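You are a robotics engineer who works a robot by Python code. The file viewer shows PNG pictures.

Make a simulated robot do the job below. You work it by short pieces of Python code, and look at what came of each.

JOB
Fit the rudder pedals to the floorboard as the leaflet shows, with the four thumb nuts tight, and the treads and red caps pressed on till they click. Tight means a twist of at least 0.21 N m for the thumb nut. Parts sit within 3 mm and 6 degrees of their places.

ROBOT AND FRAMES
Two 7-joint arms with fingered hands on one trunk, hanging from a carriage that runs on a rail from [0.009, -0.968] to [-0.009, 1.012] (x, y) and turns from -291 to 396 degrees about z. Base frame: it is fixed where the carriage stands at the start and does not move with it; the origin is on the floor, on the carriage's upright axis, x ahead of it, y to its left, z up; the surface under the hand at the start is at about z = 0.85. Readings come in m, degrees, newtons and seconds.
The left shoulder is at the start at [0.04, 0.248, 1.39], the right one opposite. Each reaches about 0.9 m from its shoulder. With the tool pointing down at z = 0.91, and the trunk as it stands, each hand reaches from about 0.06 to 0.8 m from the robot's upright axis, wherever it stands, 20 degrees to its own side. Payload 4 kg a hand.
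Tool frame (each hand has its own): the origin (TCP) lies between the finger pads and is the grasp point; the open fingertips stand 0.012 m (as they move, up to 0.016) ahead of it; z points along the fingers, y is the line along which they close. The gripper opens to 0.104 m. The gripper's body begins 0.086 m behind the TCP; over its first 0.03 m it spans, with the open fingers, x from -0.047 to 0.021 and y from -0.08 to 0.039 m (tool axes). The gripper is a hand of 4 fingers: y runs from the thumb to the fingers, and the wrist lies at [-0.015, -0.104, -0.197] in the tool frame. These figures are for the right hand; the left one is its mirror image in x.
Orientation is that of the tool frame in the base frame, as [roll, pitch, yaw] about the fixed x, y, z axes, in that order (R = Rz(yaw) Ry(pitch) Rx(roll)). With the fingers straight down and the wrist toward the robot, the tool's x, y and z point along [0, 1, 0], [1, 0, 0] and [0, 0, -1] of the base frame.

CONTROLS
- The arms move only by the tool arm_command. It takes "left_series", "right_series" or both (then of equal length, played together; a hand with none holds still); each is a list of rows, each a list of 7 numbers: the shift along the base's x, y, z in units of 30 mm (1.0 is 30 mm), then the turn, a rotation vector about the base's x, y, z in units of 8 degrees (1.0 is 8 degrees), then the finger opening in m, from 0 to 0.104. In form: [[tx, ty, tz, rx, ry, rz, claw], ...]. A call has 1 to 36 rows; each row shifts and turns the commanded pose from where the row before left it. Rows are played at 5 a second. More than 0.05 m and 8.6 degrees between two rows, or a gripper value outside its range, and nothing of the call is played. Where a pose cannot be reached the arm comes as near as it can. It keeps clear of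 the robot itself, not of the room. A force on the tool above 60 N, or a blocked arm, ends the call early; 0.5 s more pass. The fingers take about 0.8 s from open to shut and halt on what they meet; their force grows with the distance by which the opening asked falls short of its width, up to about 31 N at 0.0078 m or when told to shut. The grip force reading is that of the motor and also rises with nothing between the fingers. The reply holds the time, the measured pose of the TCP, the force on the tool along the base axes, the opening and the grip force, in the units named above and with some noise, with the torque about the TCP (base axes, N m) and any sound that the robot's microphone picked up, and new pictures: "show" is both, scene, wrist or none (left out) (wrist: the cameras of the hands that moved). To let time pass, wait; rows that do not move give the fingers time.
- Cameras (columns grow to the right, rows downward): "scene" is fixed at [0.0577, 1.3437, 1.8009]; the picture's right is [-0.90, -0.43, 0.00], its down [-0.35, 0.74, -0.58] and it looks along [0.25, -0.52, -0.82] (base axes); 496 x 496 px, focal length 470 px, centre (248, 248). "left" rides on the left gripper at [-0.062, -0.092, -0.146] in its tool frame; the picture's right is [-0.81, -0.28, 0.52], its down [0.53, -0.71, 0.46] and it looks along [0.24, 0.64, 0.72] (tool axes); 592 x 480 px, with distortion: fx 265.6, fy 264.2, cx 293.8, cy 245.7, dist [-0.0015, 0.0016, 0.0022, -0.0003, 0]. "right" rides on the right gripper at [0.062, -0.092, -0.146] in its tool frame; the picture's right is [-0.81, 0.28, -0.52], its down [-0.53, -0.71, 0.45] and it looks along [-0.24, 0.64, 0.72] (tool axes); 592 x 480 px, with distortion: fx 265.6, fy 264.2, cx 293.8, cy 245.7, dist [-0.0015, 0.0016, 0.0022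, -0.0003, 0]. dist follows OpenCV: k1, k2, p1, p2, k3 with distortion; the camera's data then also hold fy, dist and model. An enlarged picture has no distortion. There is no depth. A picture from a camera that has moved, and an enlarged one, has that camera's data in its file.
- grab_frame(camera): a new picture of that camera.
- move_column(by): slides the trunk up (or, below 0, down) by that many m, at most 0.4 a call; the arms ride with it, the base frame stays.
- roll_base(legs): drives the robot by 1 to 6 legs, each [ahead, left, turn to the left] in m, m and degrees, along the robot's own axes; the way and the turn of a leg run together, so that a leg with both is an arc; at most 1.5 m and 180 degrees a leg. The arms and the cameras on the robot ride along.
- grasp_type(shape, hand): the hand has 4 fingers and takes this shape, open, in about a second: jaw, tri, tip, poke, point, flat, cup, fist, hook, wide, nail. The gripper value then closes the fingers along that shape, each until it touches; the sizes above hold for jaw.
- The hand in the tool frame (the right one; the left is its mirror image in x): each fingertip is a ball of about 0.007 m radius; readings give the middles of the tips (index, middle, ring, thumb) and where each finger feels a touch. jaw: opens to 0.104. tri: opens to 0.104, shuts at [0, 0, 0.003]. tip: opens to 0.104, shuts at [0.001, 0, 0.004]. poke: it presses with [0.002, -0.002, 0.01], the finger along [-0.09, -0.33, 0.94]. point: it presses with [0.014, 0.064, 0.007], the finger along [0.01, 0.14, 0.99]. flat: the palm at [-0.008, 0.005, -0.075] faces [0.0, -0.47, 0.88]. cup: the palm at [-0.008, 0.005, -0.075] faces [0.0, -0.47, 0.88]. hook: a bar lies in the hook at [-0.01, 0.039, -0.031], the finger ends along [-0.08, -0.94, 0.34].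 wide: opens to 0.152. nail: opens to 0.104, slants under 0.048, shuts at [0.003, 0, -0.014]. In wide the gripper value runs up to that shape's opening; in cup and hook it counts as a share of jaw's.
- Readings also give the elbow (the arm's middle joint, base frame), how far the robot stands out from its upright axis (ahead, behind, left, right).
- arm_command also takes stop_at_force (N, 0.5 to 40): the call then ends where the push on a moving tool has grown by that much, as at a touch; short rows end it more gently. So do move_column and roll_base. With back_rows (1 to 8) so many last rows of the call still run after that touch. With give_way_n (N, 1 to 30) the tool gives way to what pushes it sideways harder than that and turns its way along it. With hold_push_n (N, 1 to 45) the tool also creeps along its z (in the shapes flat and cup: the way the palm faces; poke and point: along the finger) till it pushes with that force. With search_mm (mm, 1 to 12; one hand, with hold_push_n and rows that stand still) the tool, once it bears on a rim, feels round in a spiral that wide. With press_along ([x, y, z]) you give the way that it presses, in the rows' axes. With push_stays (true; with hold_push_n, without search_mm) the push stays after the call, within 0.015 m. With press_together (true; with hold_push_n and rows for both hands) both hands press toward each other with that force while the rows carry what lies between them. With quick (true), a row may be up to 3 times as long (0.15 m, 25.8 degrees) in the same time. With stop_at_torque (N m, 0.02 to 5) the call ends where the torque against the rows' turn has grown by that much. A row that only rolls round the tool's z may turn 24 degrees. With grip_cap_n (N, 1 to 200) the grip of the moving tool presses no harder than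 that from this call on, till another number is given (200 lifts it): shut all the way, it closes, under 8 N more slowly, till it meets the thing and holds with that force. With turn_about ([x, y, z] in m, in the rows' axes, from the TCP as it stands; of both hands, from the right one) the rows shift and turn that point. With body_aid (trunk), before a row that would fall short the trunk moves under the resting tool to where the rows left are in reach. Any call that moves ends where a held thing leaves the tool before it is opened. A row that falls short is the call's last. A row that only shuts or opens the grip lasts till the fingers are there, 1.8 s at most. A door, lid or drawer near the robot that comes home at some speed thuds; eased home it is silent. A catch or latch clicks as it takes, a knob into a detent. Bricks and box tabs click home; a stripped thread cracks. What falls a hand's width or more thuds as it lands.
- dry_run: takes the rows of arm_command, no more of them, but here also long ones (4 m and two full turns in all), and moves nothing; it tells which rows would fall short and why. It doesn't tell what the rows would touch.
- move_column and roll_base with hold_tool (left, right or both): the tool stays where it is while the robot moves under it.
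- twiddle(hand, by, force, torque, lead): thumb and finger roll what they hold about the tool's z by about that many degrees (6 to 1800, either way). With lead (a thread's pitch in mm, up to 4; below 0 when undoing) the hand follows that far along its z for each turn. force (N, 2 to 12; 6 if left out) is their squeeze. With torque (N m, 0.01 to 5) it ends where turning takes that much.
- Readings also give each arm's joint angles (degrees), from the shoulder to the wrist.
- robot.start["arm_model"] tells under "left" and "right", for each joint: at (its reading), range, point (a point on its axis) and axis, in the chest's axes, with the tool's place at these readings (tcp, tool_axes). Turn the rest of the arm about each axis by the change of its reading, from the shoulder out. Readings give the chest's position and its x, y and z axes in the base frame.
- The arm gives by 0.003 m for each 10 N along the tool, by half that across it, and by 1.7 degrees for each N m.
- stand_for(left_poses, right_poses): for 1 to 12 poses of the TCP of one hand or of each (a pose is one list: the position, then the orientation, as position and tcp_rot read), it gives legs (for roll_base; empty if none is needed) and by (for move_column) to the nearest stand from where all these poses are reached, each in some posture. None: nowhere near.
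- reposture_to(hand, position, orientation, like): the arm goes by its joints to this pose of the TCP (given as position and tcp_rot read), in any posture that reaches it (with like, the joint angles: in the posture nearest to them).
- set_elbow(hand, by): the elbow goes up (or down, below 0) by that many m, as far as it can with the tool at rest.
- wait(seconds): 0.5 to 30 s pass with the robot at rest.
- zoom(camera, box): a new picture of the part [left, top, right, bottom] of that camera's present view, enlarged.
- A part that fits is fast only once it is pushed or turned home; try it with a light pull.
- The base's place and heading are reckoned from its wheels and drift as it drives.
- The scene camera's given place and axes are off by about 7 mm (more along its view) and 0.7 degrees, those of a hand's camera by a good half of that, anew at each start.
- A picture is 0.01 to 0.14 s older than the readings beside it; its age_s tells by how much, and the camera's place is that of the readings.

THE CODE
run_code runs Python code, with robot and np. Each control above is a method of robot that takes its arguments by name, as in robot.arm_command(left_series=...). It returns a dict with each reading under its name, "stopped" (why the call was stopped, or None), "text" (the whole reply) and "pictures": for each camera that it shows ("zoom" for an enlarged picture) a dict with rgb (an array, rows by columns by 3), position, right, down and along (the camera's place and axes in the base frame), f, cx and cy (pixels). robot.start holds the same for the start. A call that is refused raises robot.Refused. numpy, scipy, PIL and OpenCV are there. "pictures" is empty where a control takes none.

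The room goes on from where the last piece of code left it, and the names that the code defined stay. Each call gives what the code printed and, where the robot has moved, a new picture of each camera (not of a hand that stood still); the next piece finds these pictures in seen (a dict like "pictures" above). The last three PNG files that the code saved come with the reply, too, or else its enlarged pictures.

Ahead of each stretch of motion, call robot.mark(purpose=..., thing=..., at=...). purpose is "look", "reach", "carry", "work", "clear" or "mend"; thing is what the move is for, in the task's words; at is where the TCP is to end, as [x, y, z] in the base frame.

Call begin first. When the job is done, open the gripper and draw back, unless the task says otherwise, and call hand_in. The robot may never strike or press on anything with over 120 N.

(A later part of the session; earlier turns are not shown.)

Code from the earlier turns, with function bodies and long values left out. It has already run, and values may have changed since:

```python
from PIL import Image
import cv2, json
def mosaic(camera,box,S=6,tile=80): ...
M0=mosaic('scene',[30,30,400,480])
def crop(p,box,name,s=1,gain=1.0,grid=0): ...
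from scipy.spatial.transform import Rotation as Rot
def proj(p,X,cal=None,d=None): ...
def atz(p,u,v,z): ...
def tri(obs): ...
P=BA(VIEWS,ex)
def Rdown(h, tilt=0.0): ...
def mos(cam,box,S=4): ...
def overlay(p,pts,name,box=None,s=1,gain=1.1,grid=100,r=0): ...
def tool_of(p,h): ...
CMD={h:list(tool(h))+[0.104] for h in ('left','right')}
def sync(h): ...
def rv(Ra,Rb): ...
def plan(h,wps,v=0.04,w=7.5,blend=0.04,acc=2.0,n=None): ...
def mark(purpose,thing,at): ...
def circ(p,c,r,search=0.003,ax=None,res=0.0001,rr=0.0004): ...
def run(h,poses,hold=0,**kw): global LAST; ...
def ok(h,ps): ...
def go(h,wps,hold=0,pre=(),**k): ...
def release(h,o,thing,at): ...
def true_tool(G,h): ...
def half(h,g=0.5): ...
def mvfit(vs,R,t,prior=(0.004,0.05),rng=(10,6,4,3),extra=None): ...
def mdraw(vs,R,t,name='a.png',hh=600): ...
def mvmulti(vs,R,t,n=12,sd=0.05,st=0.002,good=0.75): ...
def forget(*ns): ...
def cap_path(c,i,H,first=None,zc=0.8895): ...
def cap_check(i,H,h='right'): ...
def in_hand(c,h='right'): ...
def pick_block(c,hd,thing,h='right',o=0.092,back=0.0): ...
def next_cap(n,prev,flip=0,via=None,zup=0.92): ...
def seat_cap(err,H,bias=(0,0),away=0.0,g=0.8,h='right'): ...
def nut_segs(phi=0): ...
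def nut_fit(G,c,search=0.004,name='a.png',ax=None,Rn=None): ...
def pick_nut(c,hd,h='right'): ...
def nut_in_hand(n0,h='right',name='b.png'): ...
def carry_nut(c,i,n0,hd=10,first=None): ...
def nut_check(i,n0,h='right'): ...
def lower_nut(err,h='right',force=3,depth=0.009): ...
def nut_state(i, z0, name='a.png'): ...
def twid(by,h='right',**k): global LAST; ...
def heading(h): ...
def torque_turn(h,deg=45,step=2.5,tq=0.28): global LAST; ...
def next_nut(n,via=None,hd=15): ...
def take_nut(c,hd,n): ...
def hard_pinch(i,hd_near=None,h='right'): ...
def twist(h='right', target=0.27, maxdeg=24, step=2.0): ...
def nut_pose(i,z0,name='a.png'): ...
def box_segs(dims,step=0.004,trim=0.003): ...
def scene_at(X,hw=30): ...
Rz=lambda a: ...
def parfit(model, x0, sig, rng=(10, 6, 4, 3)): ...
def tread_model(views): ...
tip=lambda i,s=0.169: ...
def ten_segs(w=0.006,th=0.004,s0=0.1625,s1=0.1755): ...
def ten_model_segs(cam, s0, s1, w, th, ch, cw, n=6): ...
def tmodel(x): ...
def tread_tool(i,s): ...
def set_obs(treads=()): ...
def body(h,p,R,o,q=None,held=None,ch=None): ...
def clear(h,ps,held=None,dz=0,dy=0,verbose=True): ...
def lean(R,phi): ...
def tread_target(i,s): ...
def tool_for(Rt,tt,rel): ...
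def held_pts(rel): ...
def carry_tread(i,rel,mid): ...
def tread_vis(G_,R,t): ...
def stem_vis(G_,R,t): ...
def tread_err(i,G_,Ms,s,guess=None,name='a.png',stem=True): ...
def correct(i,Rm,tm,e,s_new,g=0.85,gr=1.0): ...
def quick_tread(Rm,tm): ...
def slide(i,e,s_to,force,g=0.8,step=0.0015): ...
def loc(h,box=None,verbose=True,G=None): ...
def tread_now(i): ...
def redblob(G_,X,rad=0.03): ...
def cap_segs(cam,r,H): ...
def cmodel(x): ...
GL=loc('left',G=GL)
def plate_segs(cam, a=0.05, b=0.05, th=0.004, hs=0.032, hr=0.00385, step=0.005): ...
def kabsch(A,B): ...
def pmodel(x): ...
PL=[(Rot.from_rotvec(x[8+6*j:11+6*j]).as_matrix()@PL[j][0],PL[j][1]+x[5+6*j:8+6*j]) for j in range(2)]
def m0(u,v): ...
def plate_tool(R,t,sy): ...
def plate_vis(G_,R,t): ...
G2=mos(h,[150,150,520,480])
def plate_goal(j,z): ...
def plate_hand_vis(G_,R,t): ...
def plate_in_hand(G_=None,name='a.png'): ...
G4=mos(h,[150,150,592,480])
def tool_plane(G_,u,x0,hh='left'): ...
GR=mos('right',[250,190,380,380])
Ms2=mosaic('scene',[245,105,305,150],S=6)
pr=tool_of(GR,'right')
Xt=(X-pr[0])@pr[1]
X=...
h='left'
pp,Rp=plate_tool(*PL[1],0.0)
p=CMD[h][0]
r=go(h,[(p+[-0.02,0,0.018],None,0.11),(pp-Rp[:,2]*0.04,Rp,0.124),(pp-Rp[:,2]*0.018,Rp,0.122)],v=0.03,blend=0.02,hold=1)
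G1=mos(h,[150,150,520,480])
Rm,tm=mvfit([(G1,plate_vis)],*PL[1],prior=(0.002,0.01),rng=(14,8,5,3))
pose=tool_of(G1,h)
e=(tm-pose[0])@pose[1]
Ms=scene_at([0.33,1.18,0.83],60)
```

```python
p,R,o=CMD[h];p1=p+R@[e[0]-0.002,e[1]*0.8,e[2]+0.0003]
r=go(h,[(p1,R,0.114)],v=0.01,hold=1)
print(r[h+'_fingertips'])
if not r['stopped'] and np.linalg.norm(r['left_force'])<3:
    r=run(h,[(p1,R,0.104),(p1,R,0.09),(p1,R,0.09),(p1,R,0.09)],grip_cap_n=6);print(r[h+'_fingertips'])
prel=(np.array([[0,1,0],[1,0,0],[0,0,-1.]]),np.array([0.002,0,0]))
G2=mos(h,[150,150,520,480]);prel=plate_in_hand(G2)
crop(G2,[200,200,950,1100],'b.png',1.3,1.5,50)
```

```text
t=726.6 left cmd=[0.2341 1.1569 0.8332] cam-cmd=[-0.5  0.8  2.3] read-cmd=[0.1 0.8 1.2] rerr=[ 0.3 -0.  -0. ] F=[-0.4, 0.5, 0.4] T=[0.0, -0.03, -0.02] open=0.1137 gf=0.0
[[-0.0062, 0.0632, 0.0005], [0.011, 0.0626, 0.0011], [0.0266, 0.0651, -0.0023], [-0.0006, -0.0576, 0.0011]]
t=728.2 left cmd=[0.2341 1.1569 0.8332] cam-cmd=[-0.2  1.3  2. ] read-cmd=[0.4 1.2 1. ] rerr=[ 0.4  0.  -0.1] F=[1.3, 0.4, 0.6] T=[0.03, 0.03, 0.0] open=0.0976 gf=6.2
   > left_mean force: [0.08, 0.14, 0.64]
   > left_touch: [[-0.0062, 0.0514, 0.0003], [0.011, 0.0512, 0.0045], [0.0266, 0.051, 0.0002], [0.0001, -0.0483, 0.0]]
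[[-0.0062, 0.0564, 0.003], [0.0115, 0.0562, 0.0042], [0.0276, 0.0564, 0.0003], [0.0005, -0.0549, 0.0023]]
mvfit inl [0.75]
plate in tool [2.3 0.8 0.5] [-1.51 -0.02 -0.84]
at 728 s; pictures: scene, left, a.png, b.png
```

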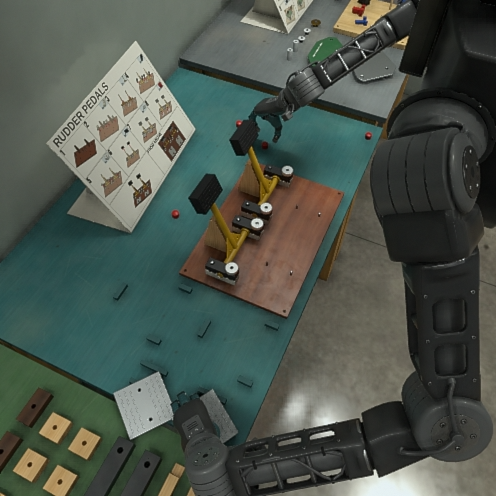

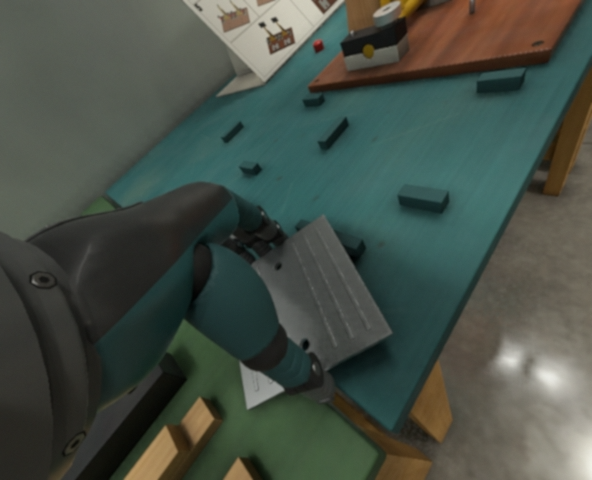

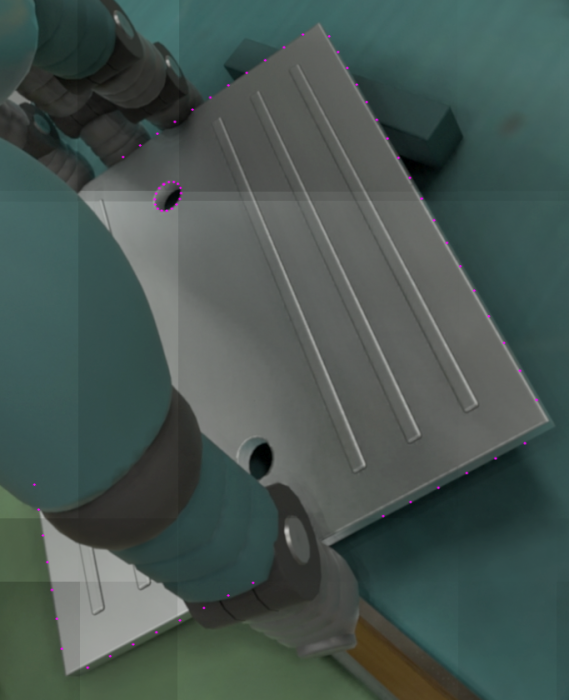

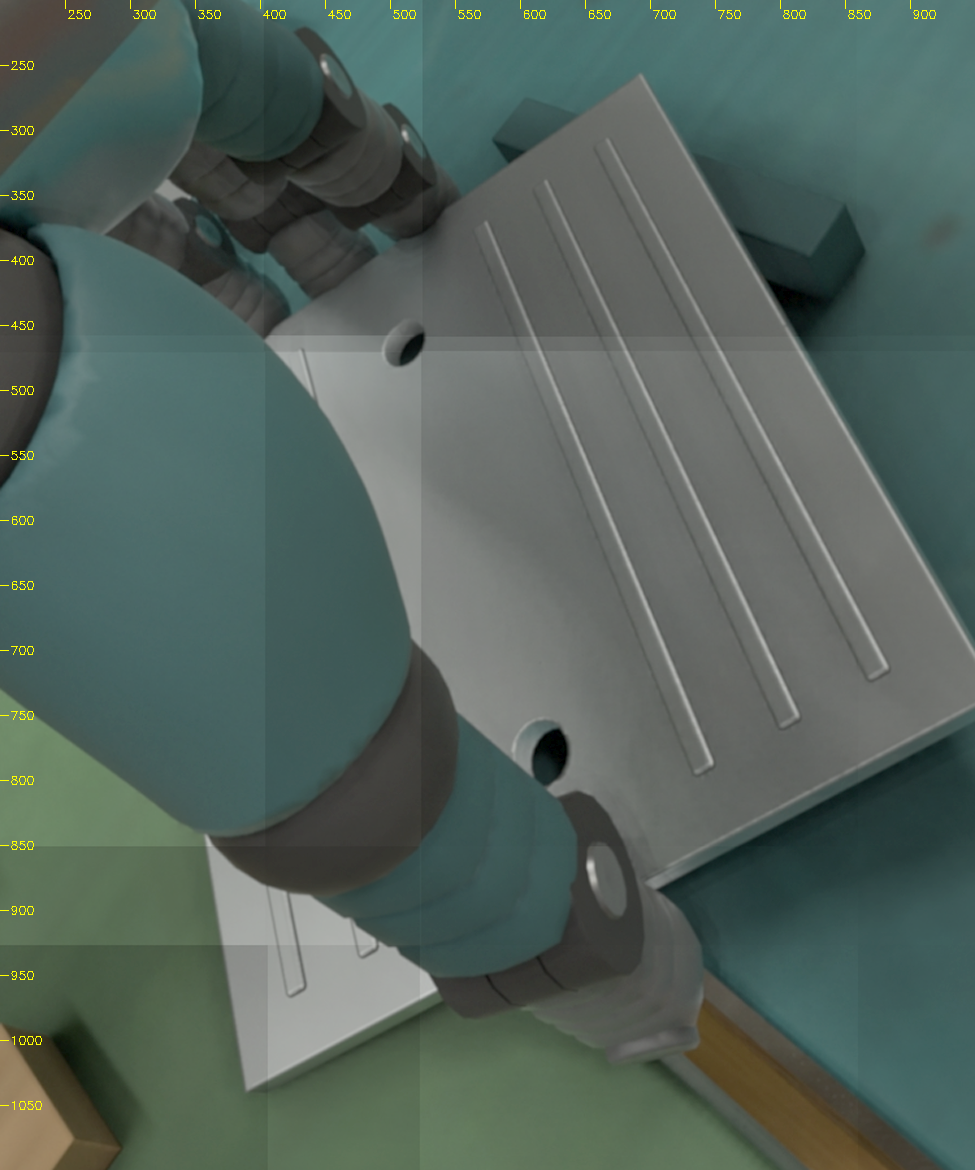

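```python
mark('carry','heel plate',list(tool_for(*plate_goal(1,0.842),prel)[0]))
p,R,o=CMD[h]
r=run(h,plan(h,[(p+[0.003,-0.010,0.0065],None,None)],n=4),hold=1);print(r[h+'_fingertips'])
if not r['stopped']:
    prel=plate_in_hand()
    r=robot.wait(seconds=1.0);LAST=r;print(r['left_mean force'],r['left_touch'],r['left_fingertips'],r['left_opening'])
    prel=plate_in_hand(name='b.png')
```

```text
t=729.3 left cmd=[0.2371 1.1469 0.8397] cam-cmd=[-1.3 -0.3  0.7] read-cmd=[0.5 0.3 0.6] rerr=[ 0.4 -0.  -0. ] F=[0.3, 0.5, -1.4] T=[0.02, -0.01, -0.02] open=0.0977 gf=5.8
   > left_touch: [[-0.0059, 0.0506, 0.0005], [0.0115, 0.051, 0.0038], [0.0285, 0.0512, 0.0], [0.0, -0.0484, 0.0003]]
[[-0.0062, 0.0564, 0.003], [0.0115, 0.0562, 0.0042], [0.0277, 0.0563, -0.0006], [0.0005, -0.0549, 0.0023]]
mvfit inl [0.82]
plate in tool [2.6 1.3 1.4] [-2.01  1.1  -0.86]
[0.18, 0.03, -1.1] [[-0.0053, 0.0518, 0.0006], [0.0108, 0.0505, 0.004], [0.0281, 0.0504, -0.0001], [0.0, -0.0486, 0.0011]] [[-0.0062, 0.0564, 0.003], [0.0115, 0.0562, 0.0042], [0.0277, 0.0563, -0.0006], [0.0005, -0.0549, 0.0023]] 0.0977
mvfit inl [0.85]
plate in tool [2.7 1.5 1.7] [-2.28  1.61 -0.91]
at 730 s; pictures: scene, left, a.png, b.png
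```

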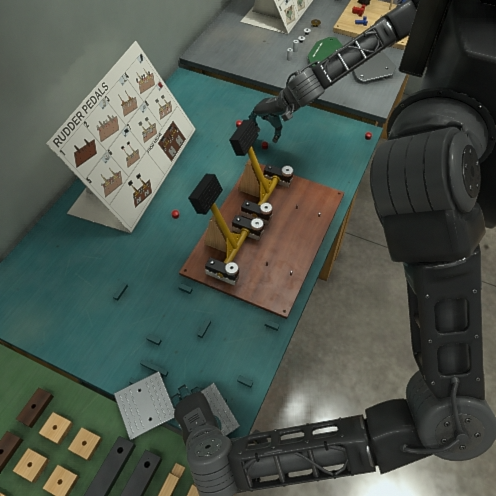

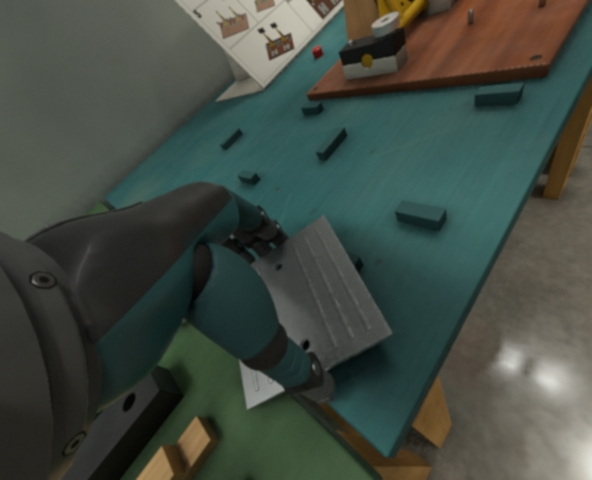

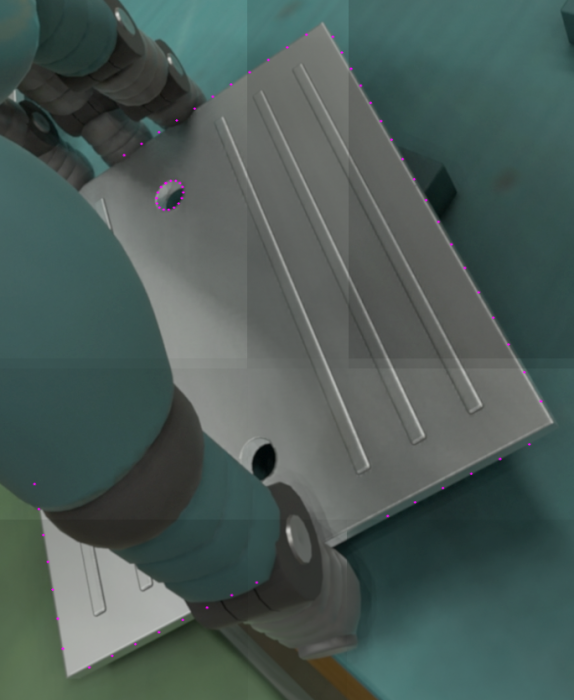

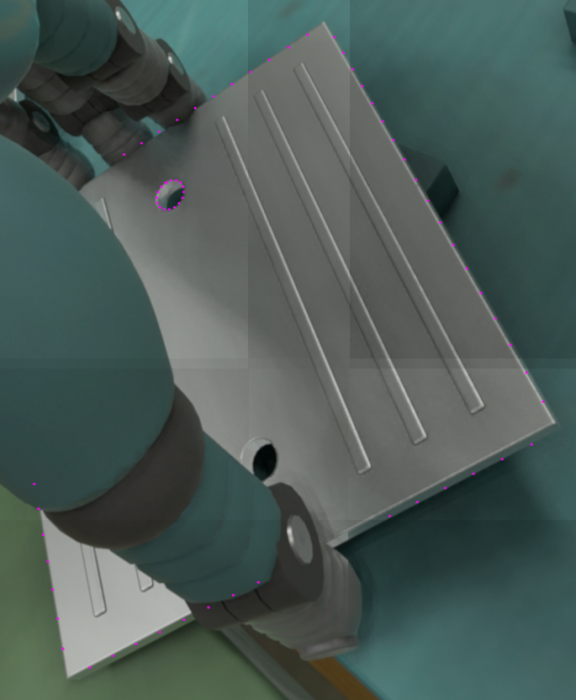

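```python
def near_hole(G_):
    g=dict(G_);g['d']=np.zeros(6);pose=tool_of(g,h);return [np.round((circ(g,pose[0]+pose[1]@(prel[1]+prel[0]@[k*0.032,0,0]),0.00365,0.003,rr=0.0002)[0]-pose[0])@pose[1]*1000,2) for k in (1,-1)]
Gq=mos(h,[200,200,420,440]);print(near_hole(Gq))
prel0=(lean(np.array([[0,1,0],[1,0,0],[0,0,-1.]]),0),np.array([0.0025,0.001,0.0008]))
prel=(Rot.from_rotvec(np.radians([-1.2,0.5,-0.85])).as_matrix()@prel0[0],prel0[1])
def carry_plate(j,via):
    ph,Rh=tool_for(*plate_goal(j,0.855),prel);p,R,o=CMD[h];Rl=Rot.from_rotvec(rv(R,Rh)*0.35).as_matrix()@R
    wp=via(p,Rl,Rh,ph)+[(ph+[-0.018,0.05,0.005],Rh,None),(ph+[0,0,0.004],Rh,None),(ph,Rh,None)]
    ps=plan(h,wp,v=0.035,w=5,acc=4,blend=0.04);d=clear(h,[(a,b,0.098) for a,b,c_ in ps]);return ps,d
half(h,0.5)
ps,d=carry_plate(1,lambda p,Rl,Rh,ph:[(p+[0,-0.035,0.018],Rl,None),([0.225,0.95,0.861],Rh,None)])
if d>0.008 and ok(h,ps):
    r=run(h,ps,hold=1);print(r['left_fingertips'],r['left_joint angles'])
    G3=loc(h);print(near_hole(G3))
    pose=true_tool(G3,h);mdraw([(G3,plate_vis)],pose[1]@prel[0],pose[0]+pose[1]@prel[1],'a.png',800)
```

```text
[array([ 3.26, 33.3 ,  0.44]), array([  2.3 , -29.7 ,   3.08])]
23 rows; joint margin 14 [('finger', 'nuts', 19, 18), ('finger', 'stem1', 43, 22), ('knuck', 'nuts', 53, 19), ('finger', 'stem2', 62, 14), ('finger', 'post1', 75, 22), ('knuck', 'stem1', 76, 22)] [ -5.   3. -68.  97. -37. -78.  71.]
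t=735.2 left cmd=[0.2458 0.5563 0.8558] cam-cmd=[-0.4 -1.   0.9] read-cmd=[ 1.1 -1.   0.3] rerr=[-0.1 -0.  -0.2] F=[0.1, 0.4, -1.4] T=[-0.02, 0.02, -0.01] open=0.0996 gf=5.8
   > left_touch: [[-0.0063, 0.0512, 0.002], [0.011, 0.0516, 0.0042], [0.0279, 0.0494, 0.0017], [0.0007, -0.0493, 0.0032]]
[[-0.0062, 0.0564, 0.003], [0.0115, 0.0562, 0.0042], [0.0277, 0.0563, -0.0006], [0.0005, -0.0549, 0.0023]] [-16.4, -2.3, -57.8, 96.8, -45.7, -70.2, 61.5]
locate [ 0.6  0.6 -0.7  0.8 -0.2 -0.7] {'c1': (0.2, 0.79), 'T1': (0.2, 0.0)}
[array([ 2.  , 31.05,  0.18]), array([  0.07, -31.42,   1.5 ])]
at 735 s; pictures: scene, left, a.png
```

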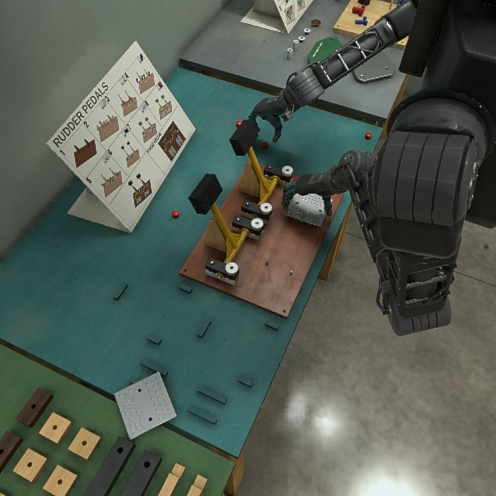

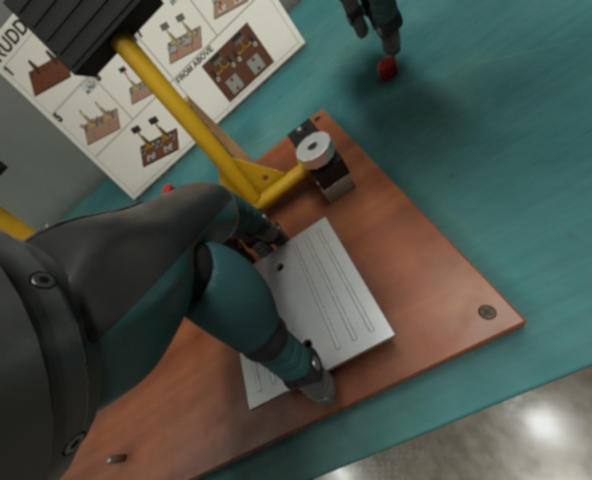

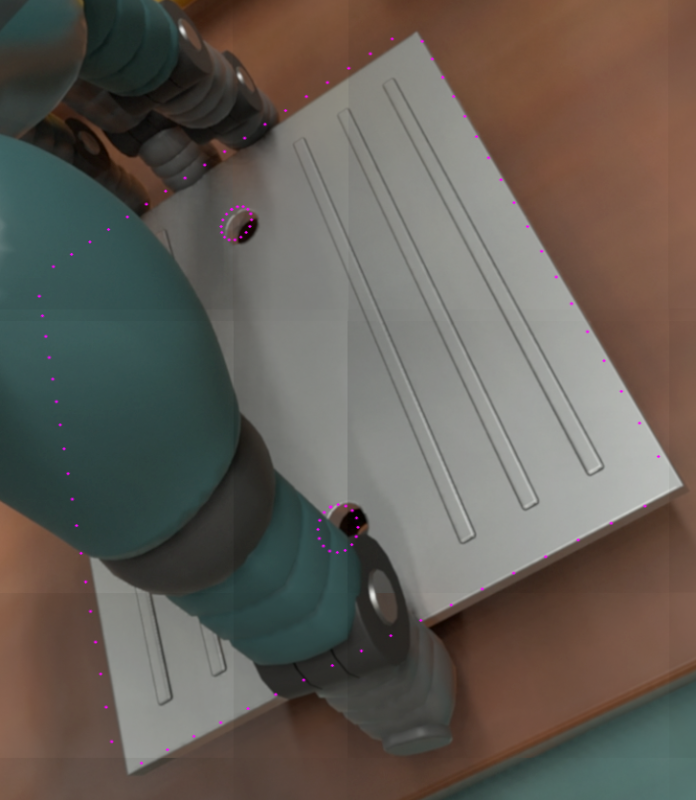

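```python
Ms=scene_at([0.247,0.559,0.85],32)
def plate_scene_vis(G_,R,t):
    out=[]
    for s in plate_vis(G_,R,t):
        s=s[s[:,1]>-0.005]
        if len(s)>2: out.append(s)
    return out
pose=true_tool(G3,h);vs=[(G3,plate_hand_vis),(Ms,plate_scene_vis)]
Rm,tm=mvfit(vs,pose[1]@prel[0],pose[0]+pose[1]@(prel[1]+[0,0,0.002]),prior=(0.003,0.05),rng=(16,10,6,4,3,3))
Rg,tg=plate_goal(1,0.855);print('err',np.round((tm-tg)*1000,1),np.round(np.degrees(rv(Rg,Rm)),2),'in tool',np.round((tm-pose[0])@pose[1]*1000,1))
for k,q in ((1,'q1'),(-1,'q2')): print(q,np.round((tm+Rm@[k*0.032,0,-0.004]-P[q])*1000,1))
mdraw(vs,Rm,tm,'a.png',700);overlay(G3,{n:P[n] for n in ['c1','c2','c3','c4','T1','P1','q3','q4']},'b.png',s=0.6)
```

```text
mvfit inl [0.97, 1.0]
err [ 0.4 -0.6 -1.9] [0.32 0.43 0.38] in tool [2.2 1.2 3. ]
q1 [ 0.4 -0.4  4.1]
q2 [ 0.4 -0.8  4.5]
at 735 s; pictures: a.png, b.png
```

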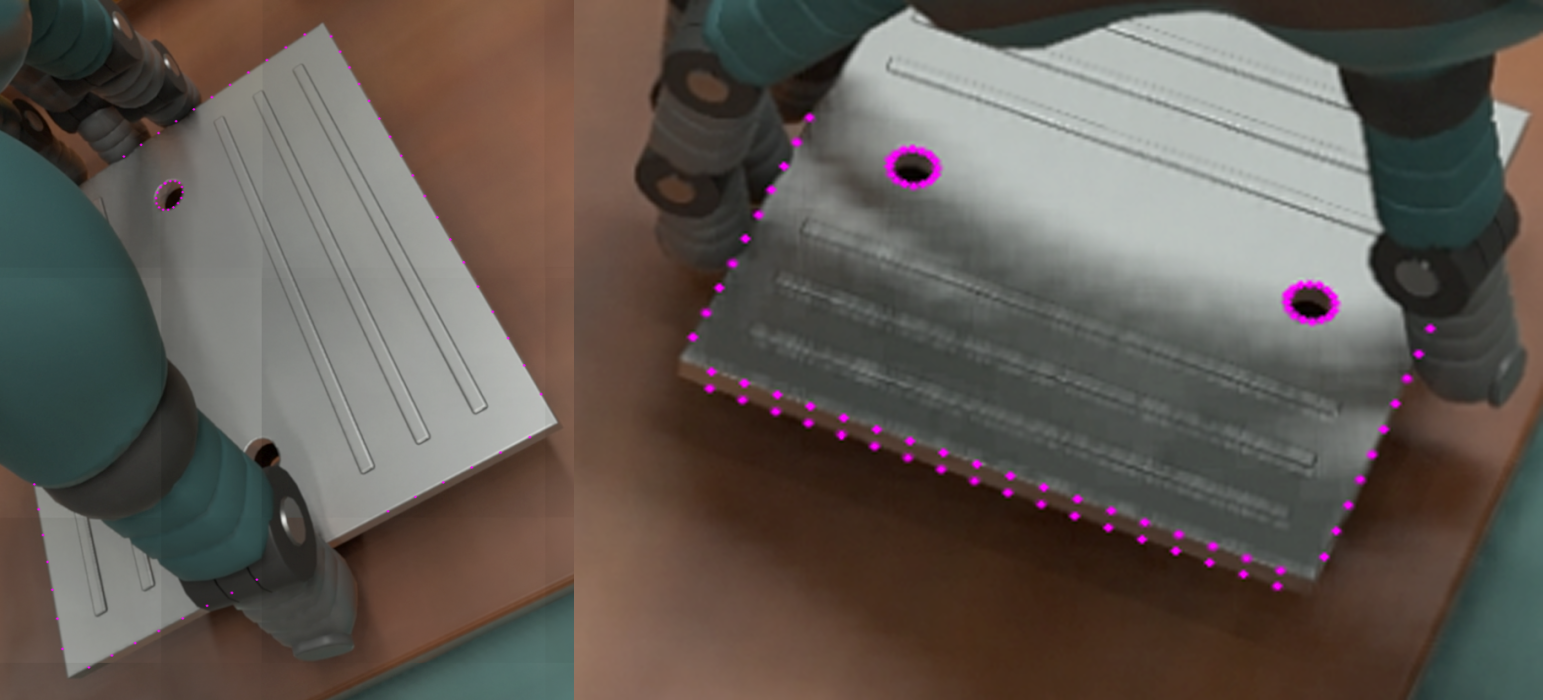

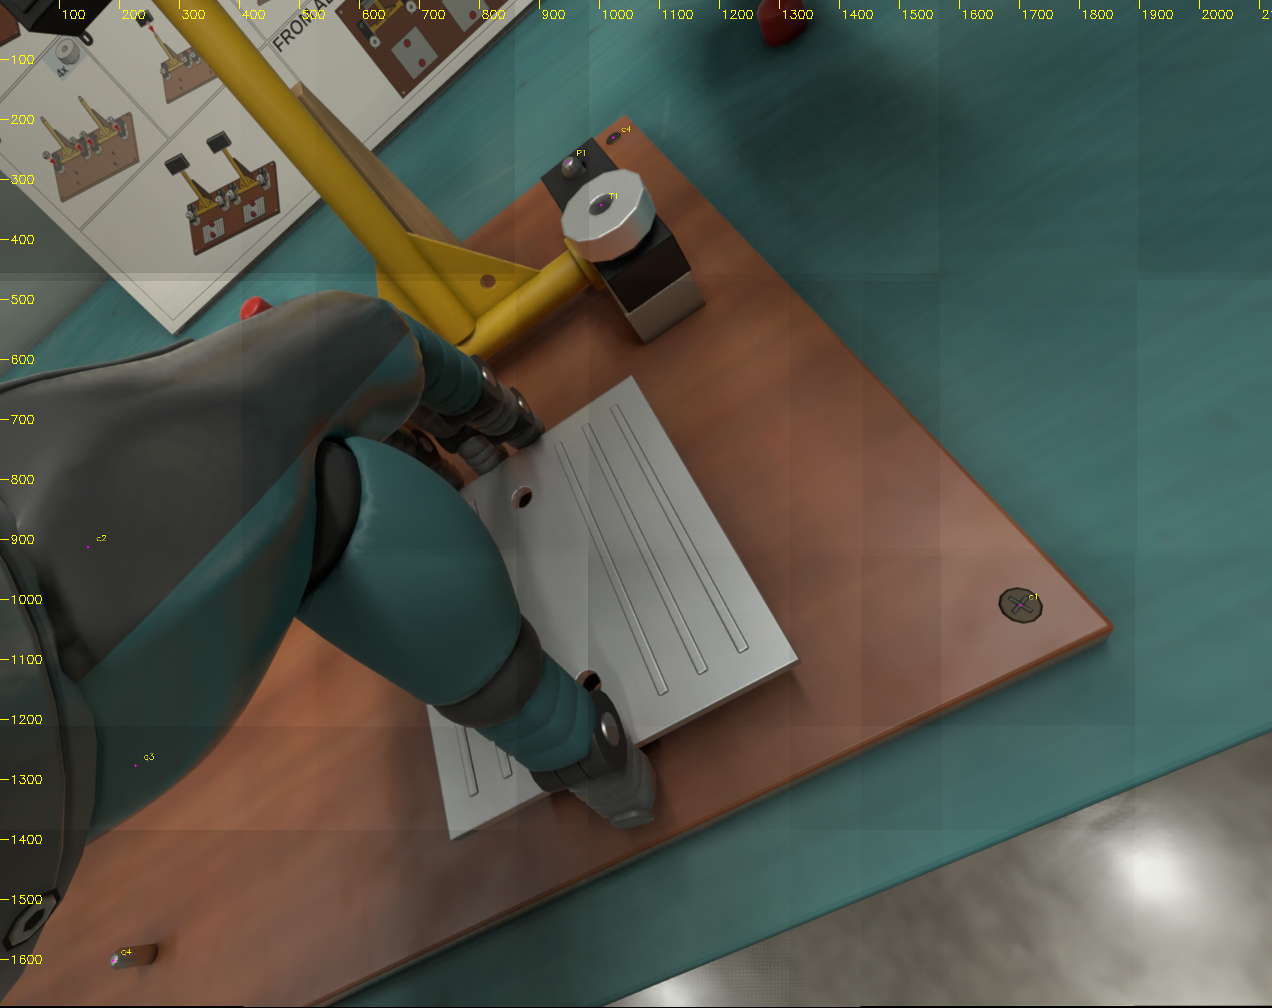

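```python
p,R,o=CMD[h];p1=p+[-0.0003,0.0005,0]
r=run(h,[(p1-[0,0,d],R,o) for d in (0.002,0.004,0.006,0.008,0.0105,0.013)],stop_at_force=3);print(r['left_fingertips'])
G3=loc(h);Ms=scene_at([0.247,0.559,0.85],32);pose=true_tool(G3,h);vs=[(G3,plate_hand_vis),(Ms,plate_scene_vis)]
Rm,tm=mvfit(vs,Rm,tm+(CMD[h][0]-p),prior=(0.003,0.05),rng=(16,10,6,4,3,3))
for k,q in ((1,'q1'),(-1,'q2')): print(q,np.round((tm+Rm@[k*0.032,0,-0.004]-P[q])*1000,1))
mdraw(vs,Rm,tm,'a.png',700)
```

```text
t=737.3 left cmd=[0.2455 0.5568 0.8446] cam-cmd=[ 0.8 -0.7 -0. ] read-cmd=[1.7 0.6 0.1] rerr=[-0.1 -0.3 -0.2] F=[-0.2, 0.6, 0.0] T=[0.02, -0.1, 0.01] open=0.0978 gf=5.7
   > left_touch: [[-0.0055, 0.0508, 0.0018], [0.011, 0.0538, 0.0073], [0.0286, 0.0516, 0.001], [0.0003, -0.049, 0.0025]]
   > stopped in row 6 (left hand): the force on the tool changed by as much as was asked; the commanded pose now lies on the row's line, as far along as the tool got
[[-0.0062, 0.0564, 0.003], [0.0115, 0.0562, 0.0042], [0.0277, 0.0563, -0.0006], [0.0005, -0.0549, 0.0023]]
locate [-0.   0.7 -0.5  0.8  0.1 -0.9] {'c1': (0.2, 0.79), 'T1': (0.2, 0.0)}
mvfit inl [0.92, 0.96]
q1 [ 0.5  0.4 -7.5]
q2 [ 0.5  0.5 -6.5]
at 737 s; pictures: scene, left, a.png
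```

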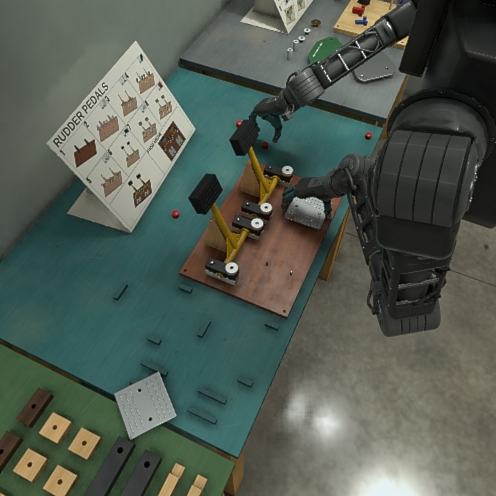

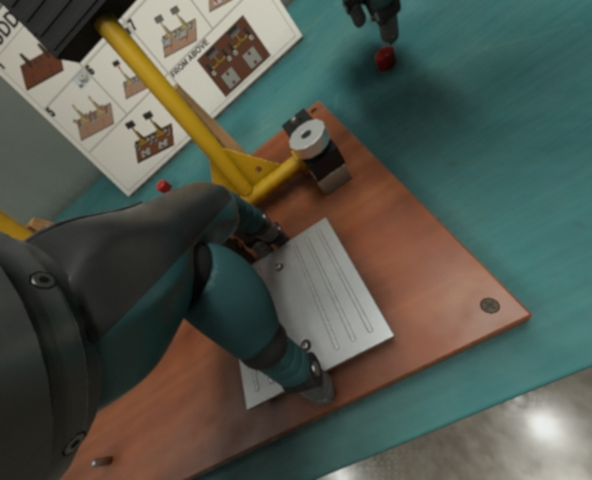

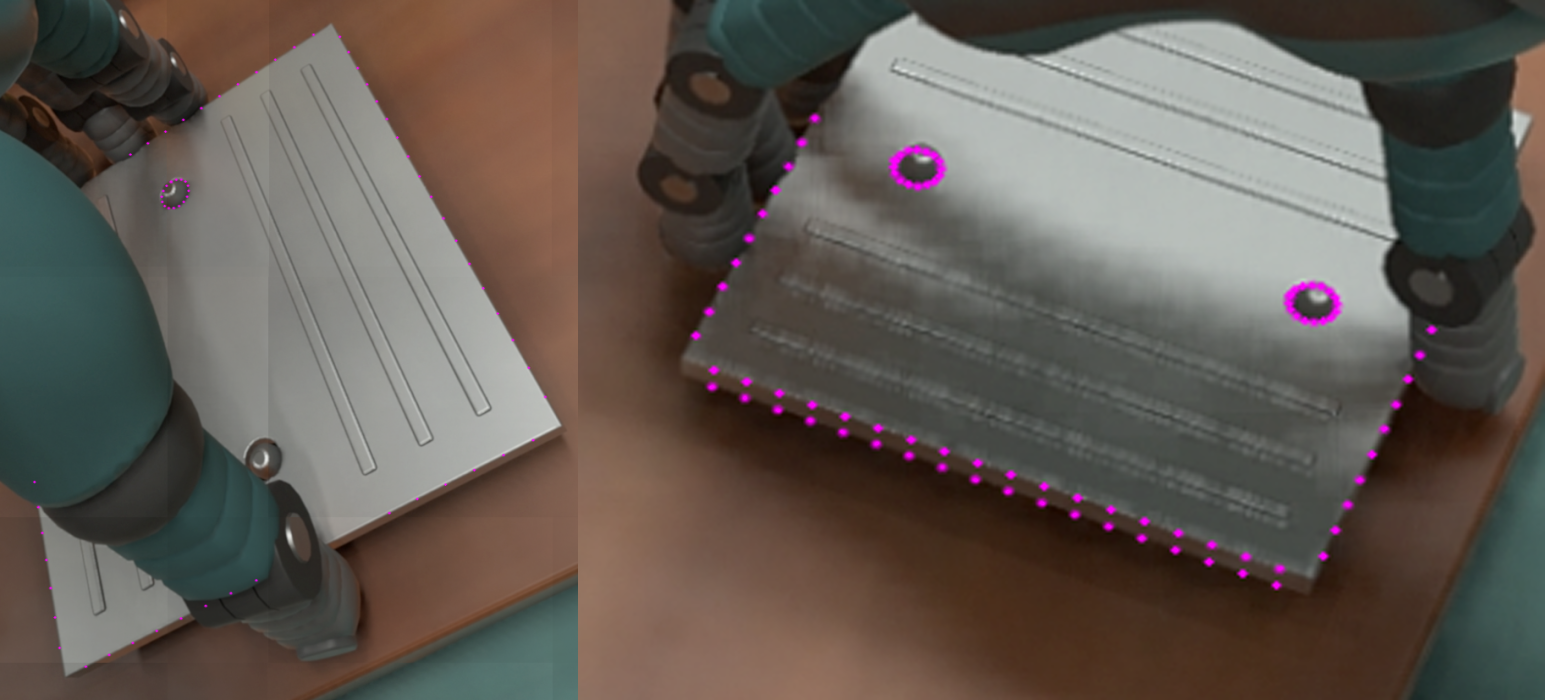

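```python
p=CMD[h][0];r=release(h,0.112,'heel plate',[p[0]-0.01,p[1]+0.03,0.885])
G3=loc(h);Ms=scene_at([0.247,0.559,0.85],32);vs=[(G3,plate_hand_vis),(Ms,plate_scene_vis)]
Rm,tm=mvfit(vs,*plate_goal(1,0.836),prior=(0.003,0.05),rng=(16,10,6,4,3,3));print(tm,np.round(np.degrees(rv(Rg,Rm)),2));ZPL=tm[2]
mdraw(vs,Rm,tm,'a.png',600)
MH=scene_at([0.36,1.17,0.83],62);vs=[(MH,plate_vis),(G4,plate_vis)]
Rm,tm=mvfit(vs,*PL[0],prior=(0.003,0.05));print(tm,Rm,[np.round(tm+Rm@[a*.05,b*.05,0],4) for a,b in ((1,1),(1,-1),(-1,-1),(-1,1))]);PL[0]=(Rm,tm)
mdraw(vs[:1],Rm,tm,'b.png',600)
u=proj(M0,[0.36,1.25,0.83]);A_=cv2.getRectSubPix(M0['rgb'],(600,500),tuple(map(float,u)));MH2=scene_at([0.36,1.25,0.83],60);u=proj(MH2,[0.36,1.25,0.83]);B_3=cv2.getRectSubPix(MH2['rgb'],(600,500),tuple(map(float,u)))
Image.fromarray(np.hstack([A_,B_3])).save('c.png')
```

```text
t=738.2 left cmd=[0.2455 0.5568 0.8446] cam-cmd=[ 0.3 -0.3  0.7] read-cmd=[ 1.8  0.7 -0. ] rerr=[-0.2 -0.1 -0.3] F=[0.1, -0.8, 0.3] T=[0.0, 0.01, 0.0] open=0.1099 gf=0.1
   > left_mean force: [-0.24, 0.15, -0.12]
locate [ 0.7  0.4 -1.3  0.3  0.2  0.1] {'c1': (0.1, 0.82), 'T1': (0.1, 0.0)}
mvfit inl [0.82, 1.0]
[0.2463 0.5591 0.8347] [-0.2   0.04  0.44]
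mvfit inl [0.6, 0.83]
[0.3645 1.1759 0.8319] [[ 0.7808  0.62   -0.0778]
 [-0.609   0.7829  0.1275]
 [ 0.1399 -0.0522  0.9888]] [array([0.4346, 1.1846, 0.8363]), array([0.3726, 1.1063, 0.8415]), array([0.2945, 1.1672, 0.8275]), array([0.3565, 1.2455, 0.8223])]
at 738 s; pictures: scene, left, a.png, b.png, c.png
```

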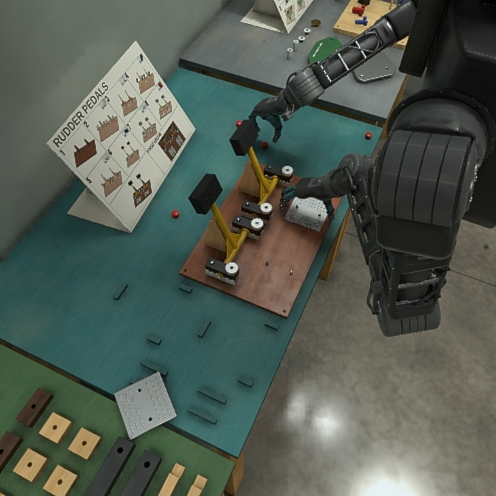

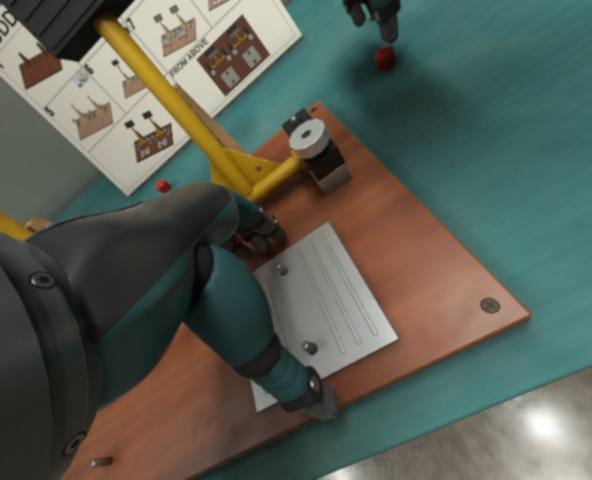

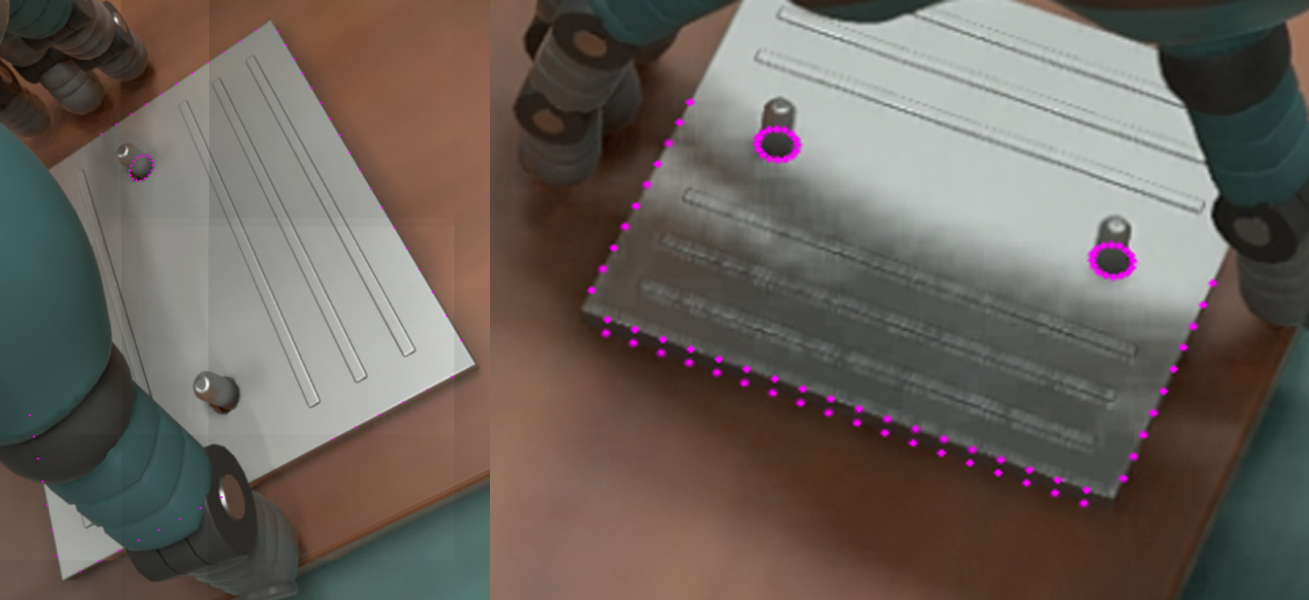

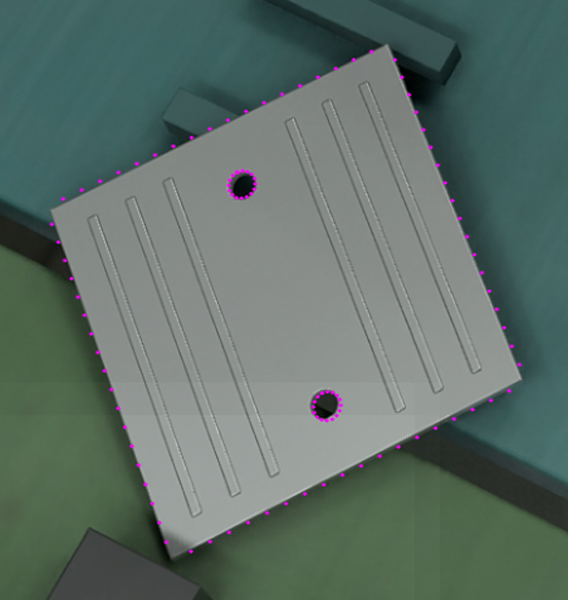

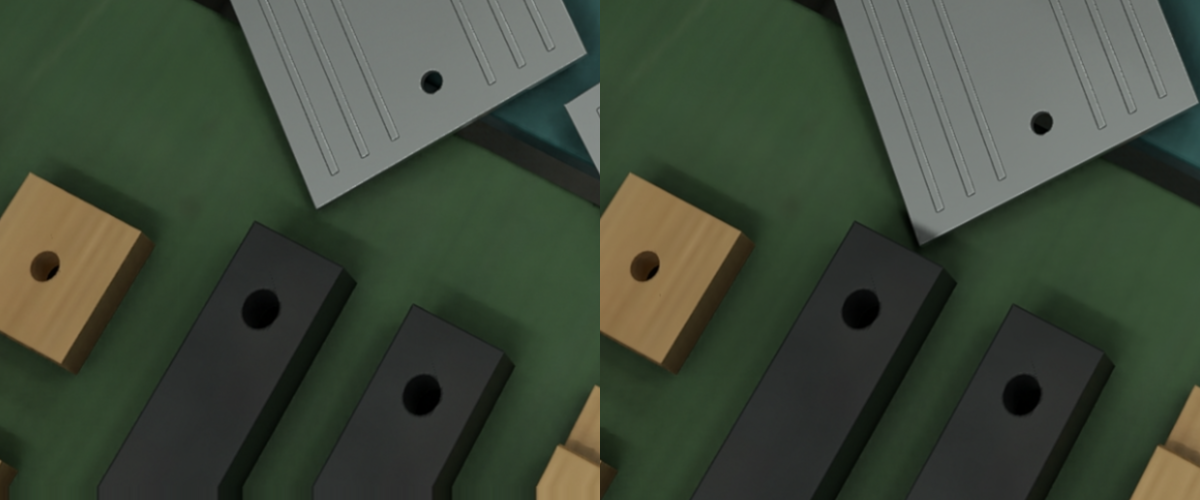

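```python
forget('q1','q2') if False else None
print('green edge',[atz(M0,*m0(*q),0.8185) for q in ((540,582),(780,706),(20,320))])
# plate now rests along its bar and on its low corner
n_=np.array([0,0.131,1]);n_/=np.linalg.norm(n_);R0=PL[0][0];Rg0=Rot.from_rotvec(np.cross(R0[:,2],n_)).as_matrix()@R0
Rm,tm=mvfit([(MH,plate_vis)],Rg0,np.array([0.3645,1.1759,0.8313]),prior=(0.001,0.01));print(tm,Rm[:,2]);PL[0]=(Rm,tm)
TILT=6
def nudge_pose(R,t,px,dz=0,tilt=TILT,sy=-0.003):
    p,Rt=plate_tool(R,t,sy);p=p+R[:,0]*px;th=p+Rt@[0,-0.064,0.0005]
    R2=Rot.from_rotvec(-R[:,1]*np.radians(tilt)).as_matrix()@Rt
    return th+[0,0,dz]-R2@[0,-0.064,0.0005],R2
pn,Rn=nudge_pose(*PL[0],0.002);print('thumb',pn+Rn@[0,-0.064,0.0005],'fingers',pn+Rn@[0.011,0.064,0.001])
p=CMD[h][0];half(h,0.7)
wp=[([p[0]-0.004,p[1],0.878],None,None),([0.225,0.66,0.885],None,None),([0.24,0.92,0.89],Rdown(-12),None),(pn+[0,0,0.045],Rn,0.114),(pn+[0,0,0.018],Rn,None)]
ps=plan(h,wp,blend=0.05);d=clear(h,ps)
if d>0.006 and ok(h,ps):
    mark('mend','heel plate',list(pn));r=run(h,ps,hold=1);print(r['left_fingertips'],r['left_joint angles'])
    G1=mos(h,[150,150,520,480]);Rm,tm=mvfit([(G1,plate_vis),(MH,plate_vis)],*PL[0],prior=(0.002,0.03),rng=(14,8,5,3));print(tm,Rm[:,2],(tm-PL[0][1])*1000)
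    mdraw([(G1,plate_vis)],Rm,tm,'a.png',800)
```

```text
green edge [array([0.3361, 1.1946, 0.8185]), array([0.2738, 1.1946, 0.8185]), array([0.4771, 1.1959, 0.8185])]
mvfit inl [0.97]
[0.365  1.1758 0.8315] [-0.0005  0.1285  0.9917]
thumb [0.3146 1.2117 0.8268] fingers [0.4211 1.1433 0.8487]
20 rows; joint margin -86 [('finger', 'nuts', 12, 8), ('finger', 'stem1', 37, 0), ('knuck', 'nuts', 56, 0), ('finger', 'stem2', 59, 6), ('finger', 'post1', 69, 0), ('knuck', 'stem1', 76, 0)] [  78.   78. -147.   92. -105.  -25.  172.]
t=742.7 left cmd=[0.3643 1.1734 0.8571] cam-cmd=[-2.2 -1.6 -0.8] read-cmd=[-0.9 -1.7  0.8] rerr=[ 0.1 -0.2  0.2] F=[1.0, -0.2, 1.0] T=[-0.02, 0.02, 0.01] open=0.1113 gf=0.0
[[-0.0054, 0.0638, 0.0001], [0.0101, 0.0636, 0.0025], [0.0284, 0.0636, -0.0017], [-0.0002, -0.0641, -0.0012]] [-18.5, 64.4, -14.3, 73.3, -41.8, 41.9, 84.1]
mvfit inl [0.63, 0.95]
[0.3653 1.1754 0.8298] [-0.0163  0.1228  0.9923] [ 0.3335 -0.3377 -1.7482]
at 743 s; pictures: scene, left, a.png
```

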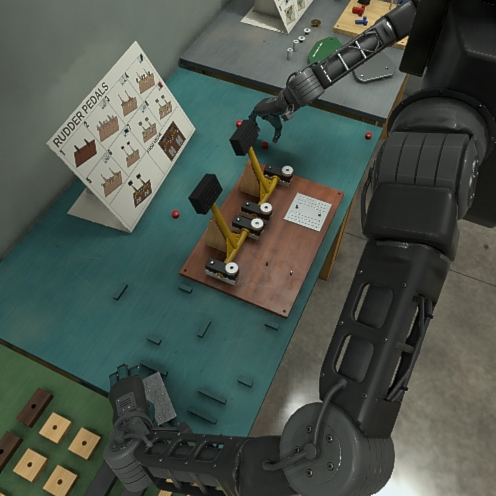

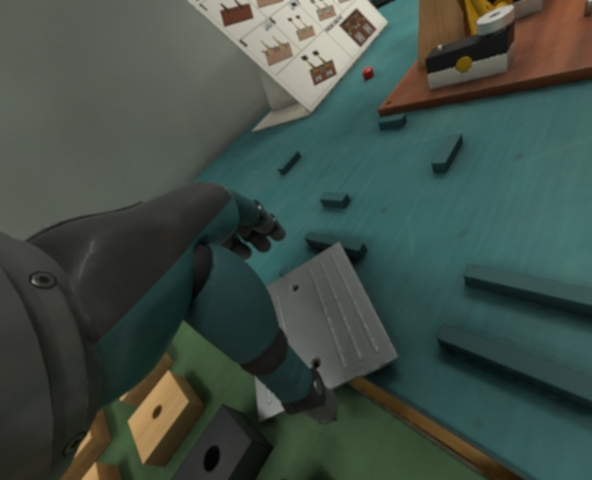

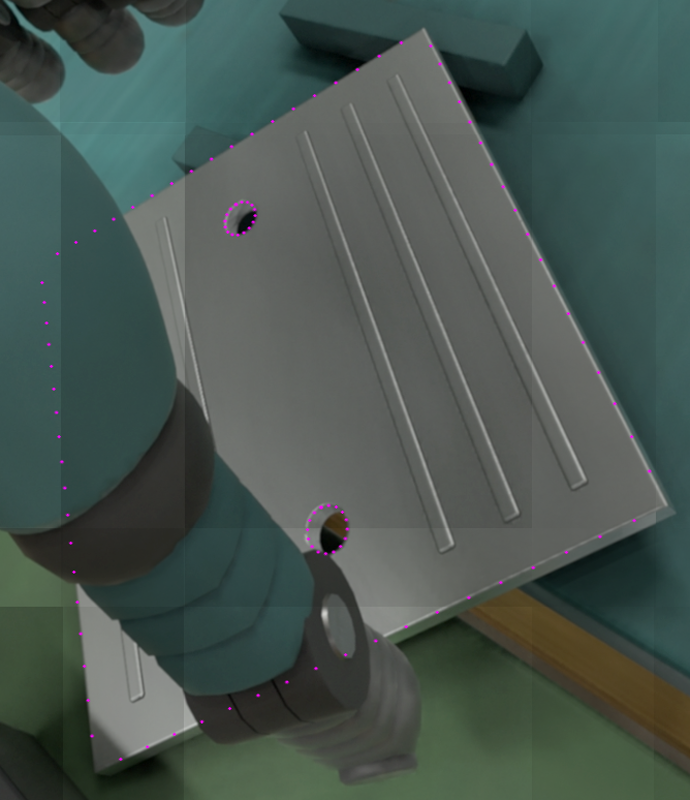

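```python
pose=tool_of(G1,h);th=pose[0]+pose[1]@[0,-0.064,-0.0005];tp=(th-tm)@Rm;print('thumb in plate',np.round(tp*1000,1))
p,R,o=CMD[h];dz=-(tp[2]+0.0003)/Rm[2,2];u_=Rm[:,0].copy();u_[2]=0;u_/=np.linalg.norm(u_)
lat=Rm[:,1]*(-0.003-(tp+Rm.T@[0,0,dz])[1]);p1=p+[0,0,dz]+lat
r=run(h,plan(h,[(p1,R,o)],n=4),stop_at_force=4)
if not r['stopped']:
    r=run(h,[(p1+u_*d,R,o) for d in np.linspace(0.004,0.028,7)],stop_at_force=4)
G1=mos(h,[150,150,520,480]);Rm2,tm2=mvmulti([(G1,plate_hand_vis)],Rm,tm+u_*0.021,n=10,sd=0.03,st=0.002,good=0.8);print(tm2,Rm2[:,2],np.degrees(rv(Rm,Rm2)),r['left_touch'])
pose=tool_of(G1,h);print('plate in tool',np.round((tm2-pose[0])@pose[1]*1000,1))
mdraw([(G1,plate_vis)],Rm2,tm2,'a.png',800)
```

```text
thumb in plate [-61.6  -7.2  20.1]
t=744.6 left cmd=[0.3657 1.1751 0.8376] cam-cmd=[ 0.  -1.4 -0.1] read-cmd=[ 0.5 -0.2  0.9] rerr=[ 0.3 -0.1  0.4] F=[0.3, 0.2, 0.5] T=[0.07, 0.07, -0.01] open=0.1135 gf=0.1
   > left_touch: [-, -, -, [0.0053, -0.0702, 0.0045]]
   > stopped in row 4 (left hand): the force on the tool changed by as much as was asked; the commanded pose now lies on the row's line, as far along as the tool got
score 0.53 9
[0.3801 1.1625 0.8277] [0.0046 0.1948 0.9808] [-4.1782  1.1125 -0.6182] [None, None, None, [0.0053, -0.0702, 0.0045]]
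plate in tool [ 1.  16.1 12.9]
at 745 s; pictures: scene, left, a.png
```

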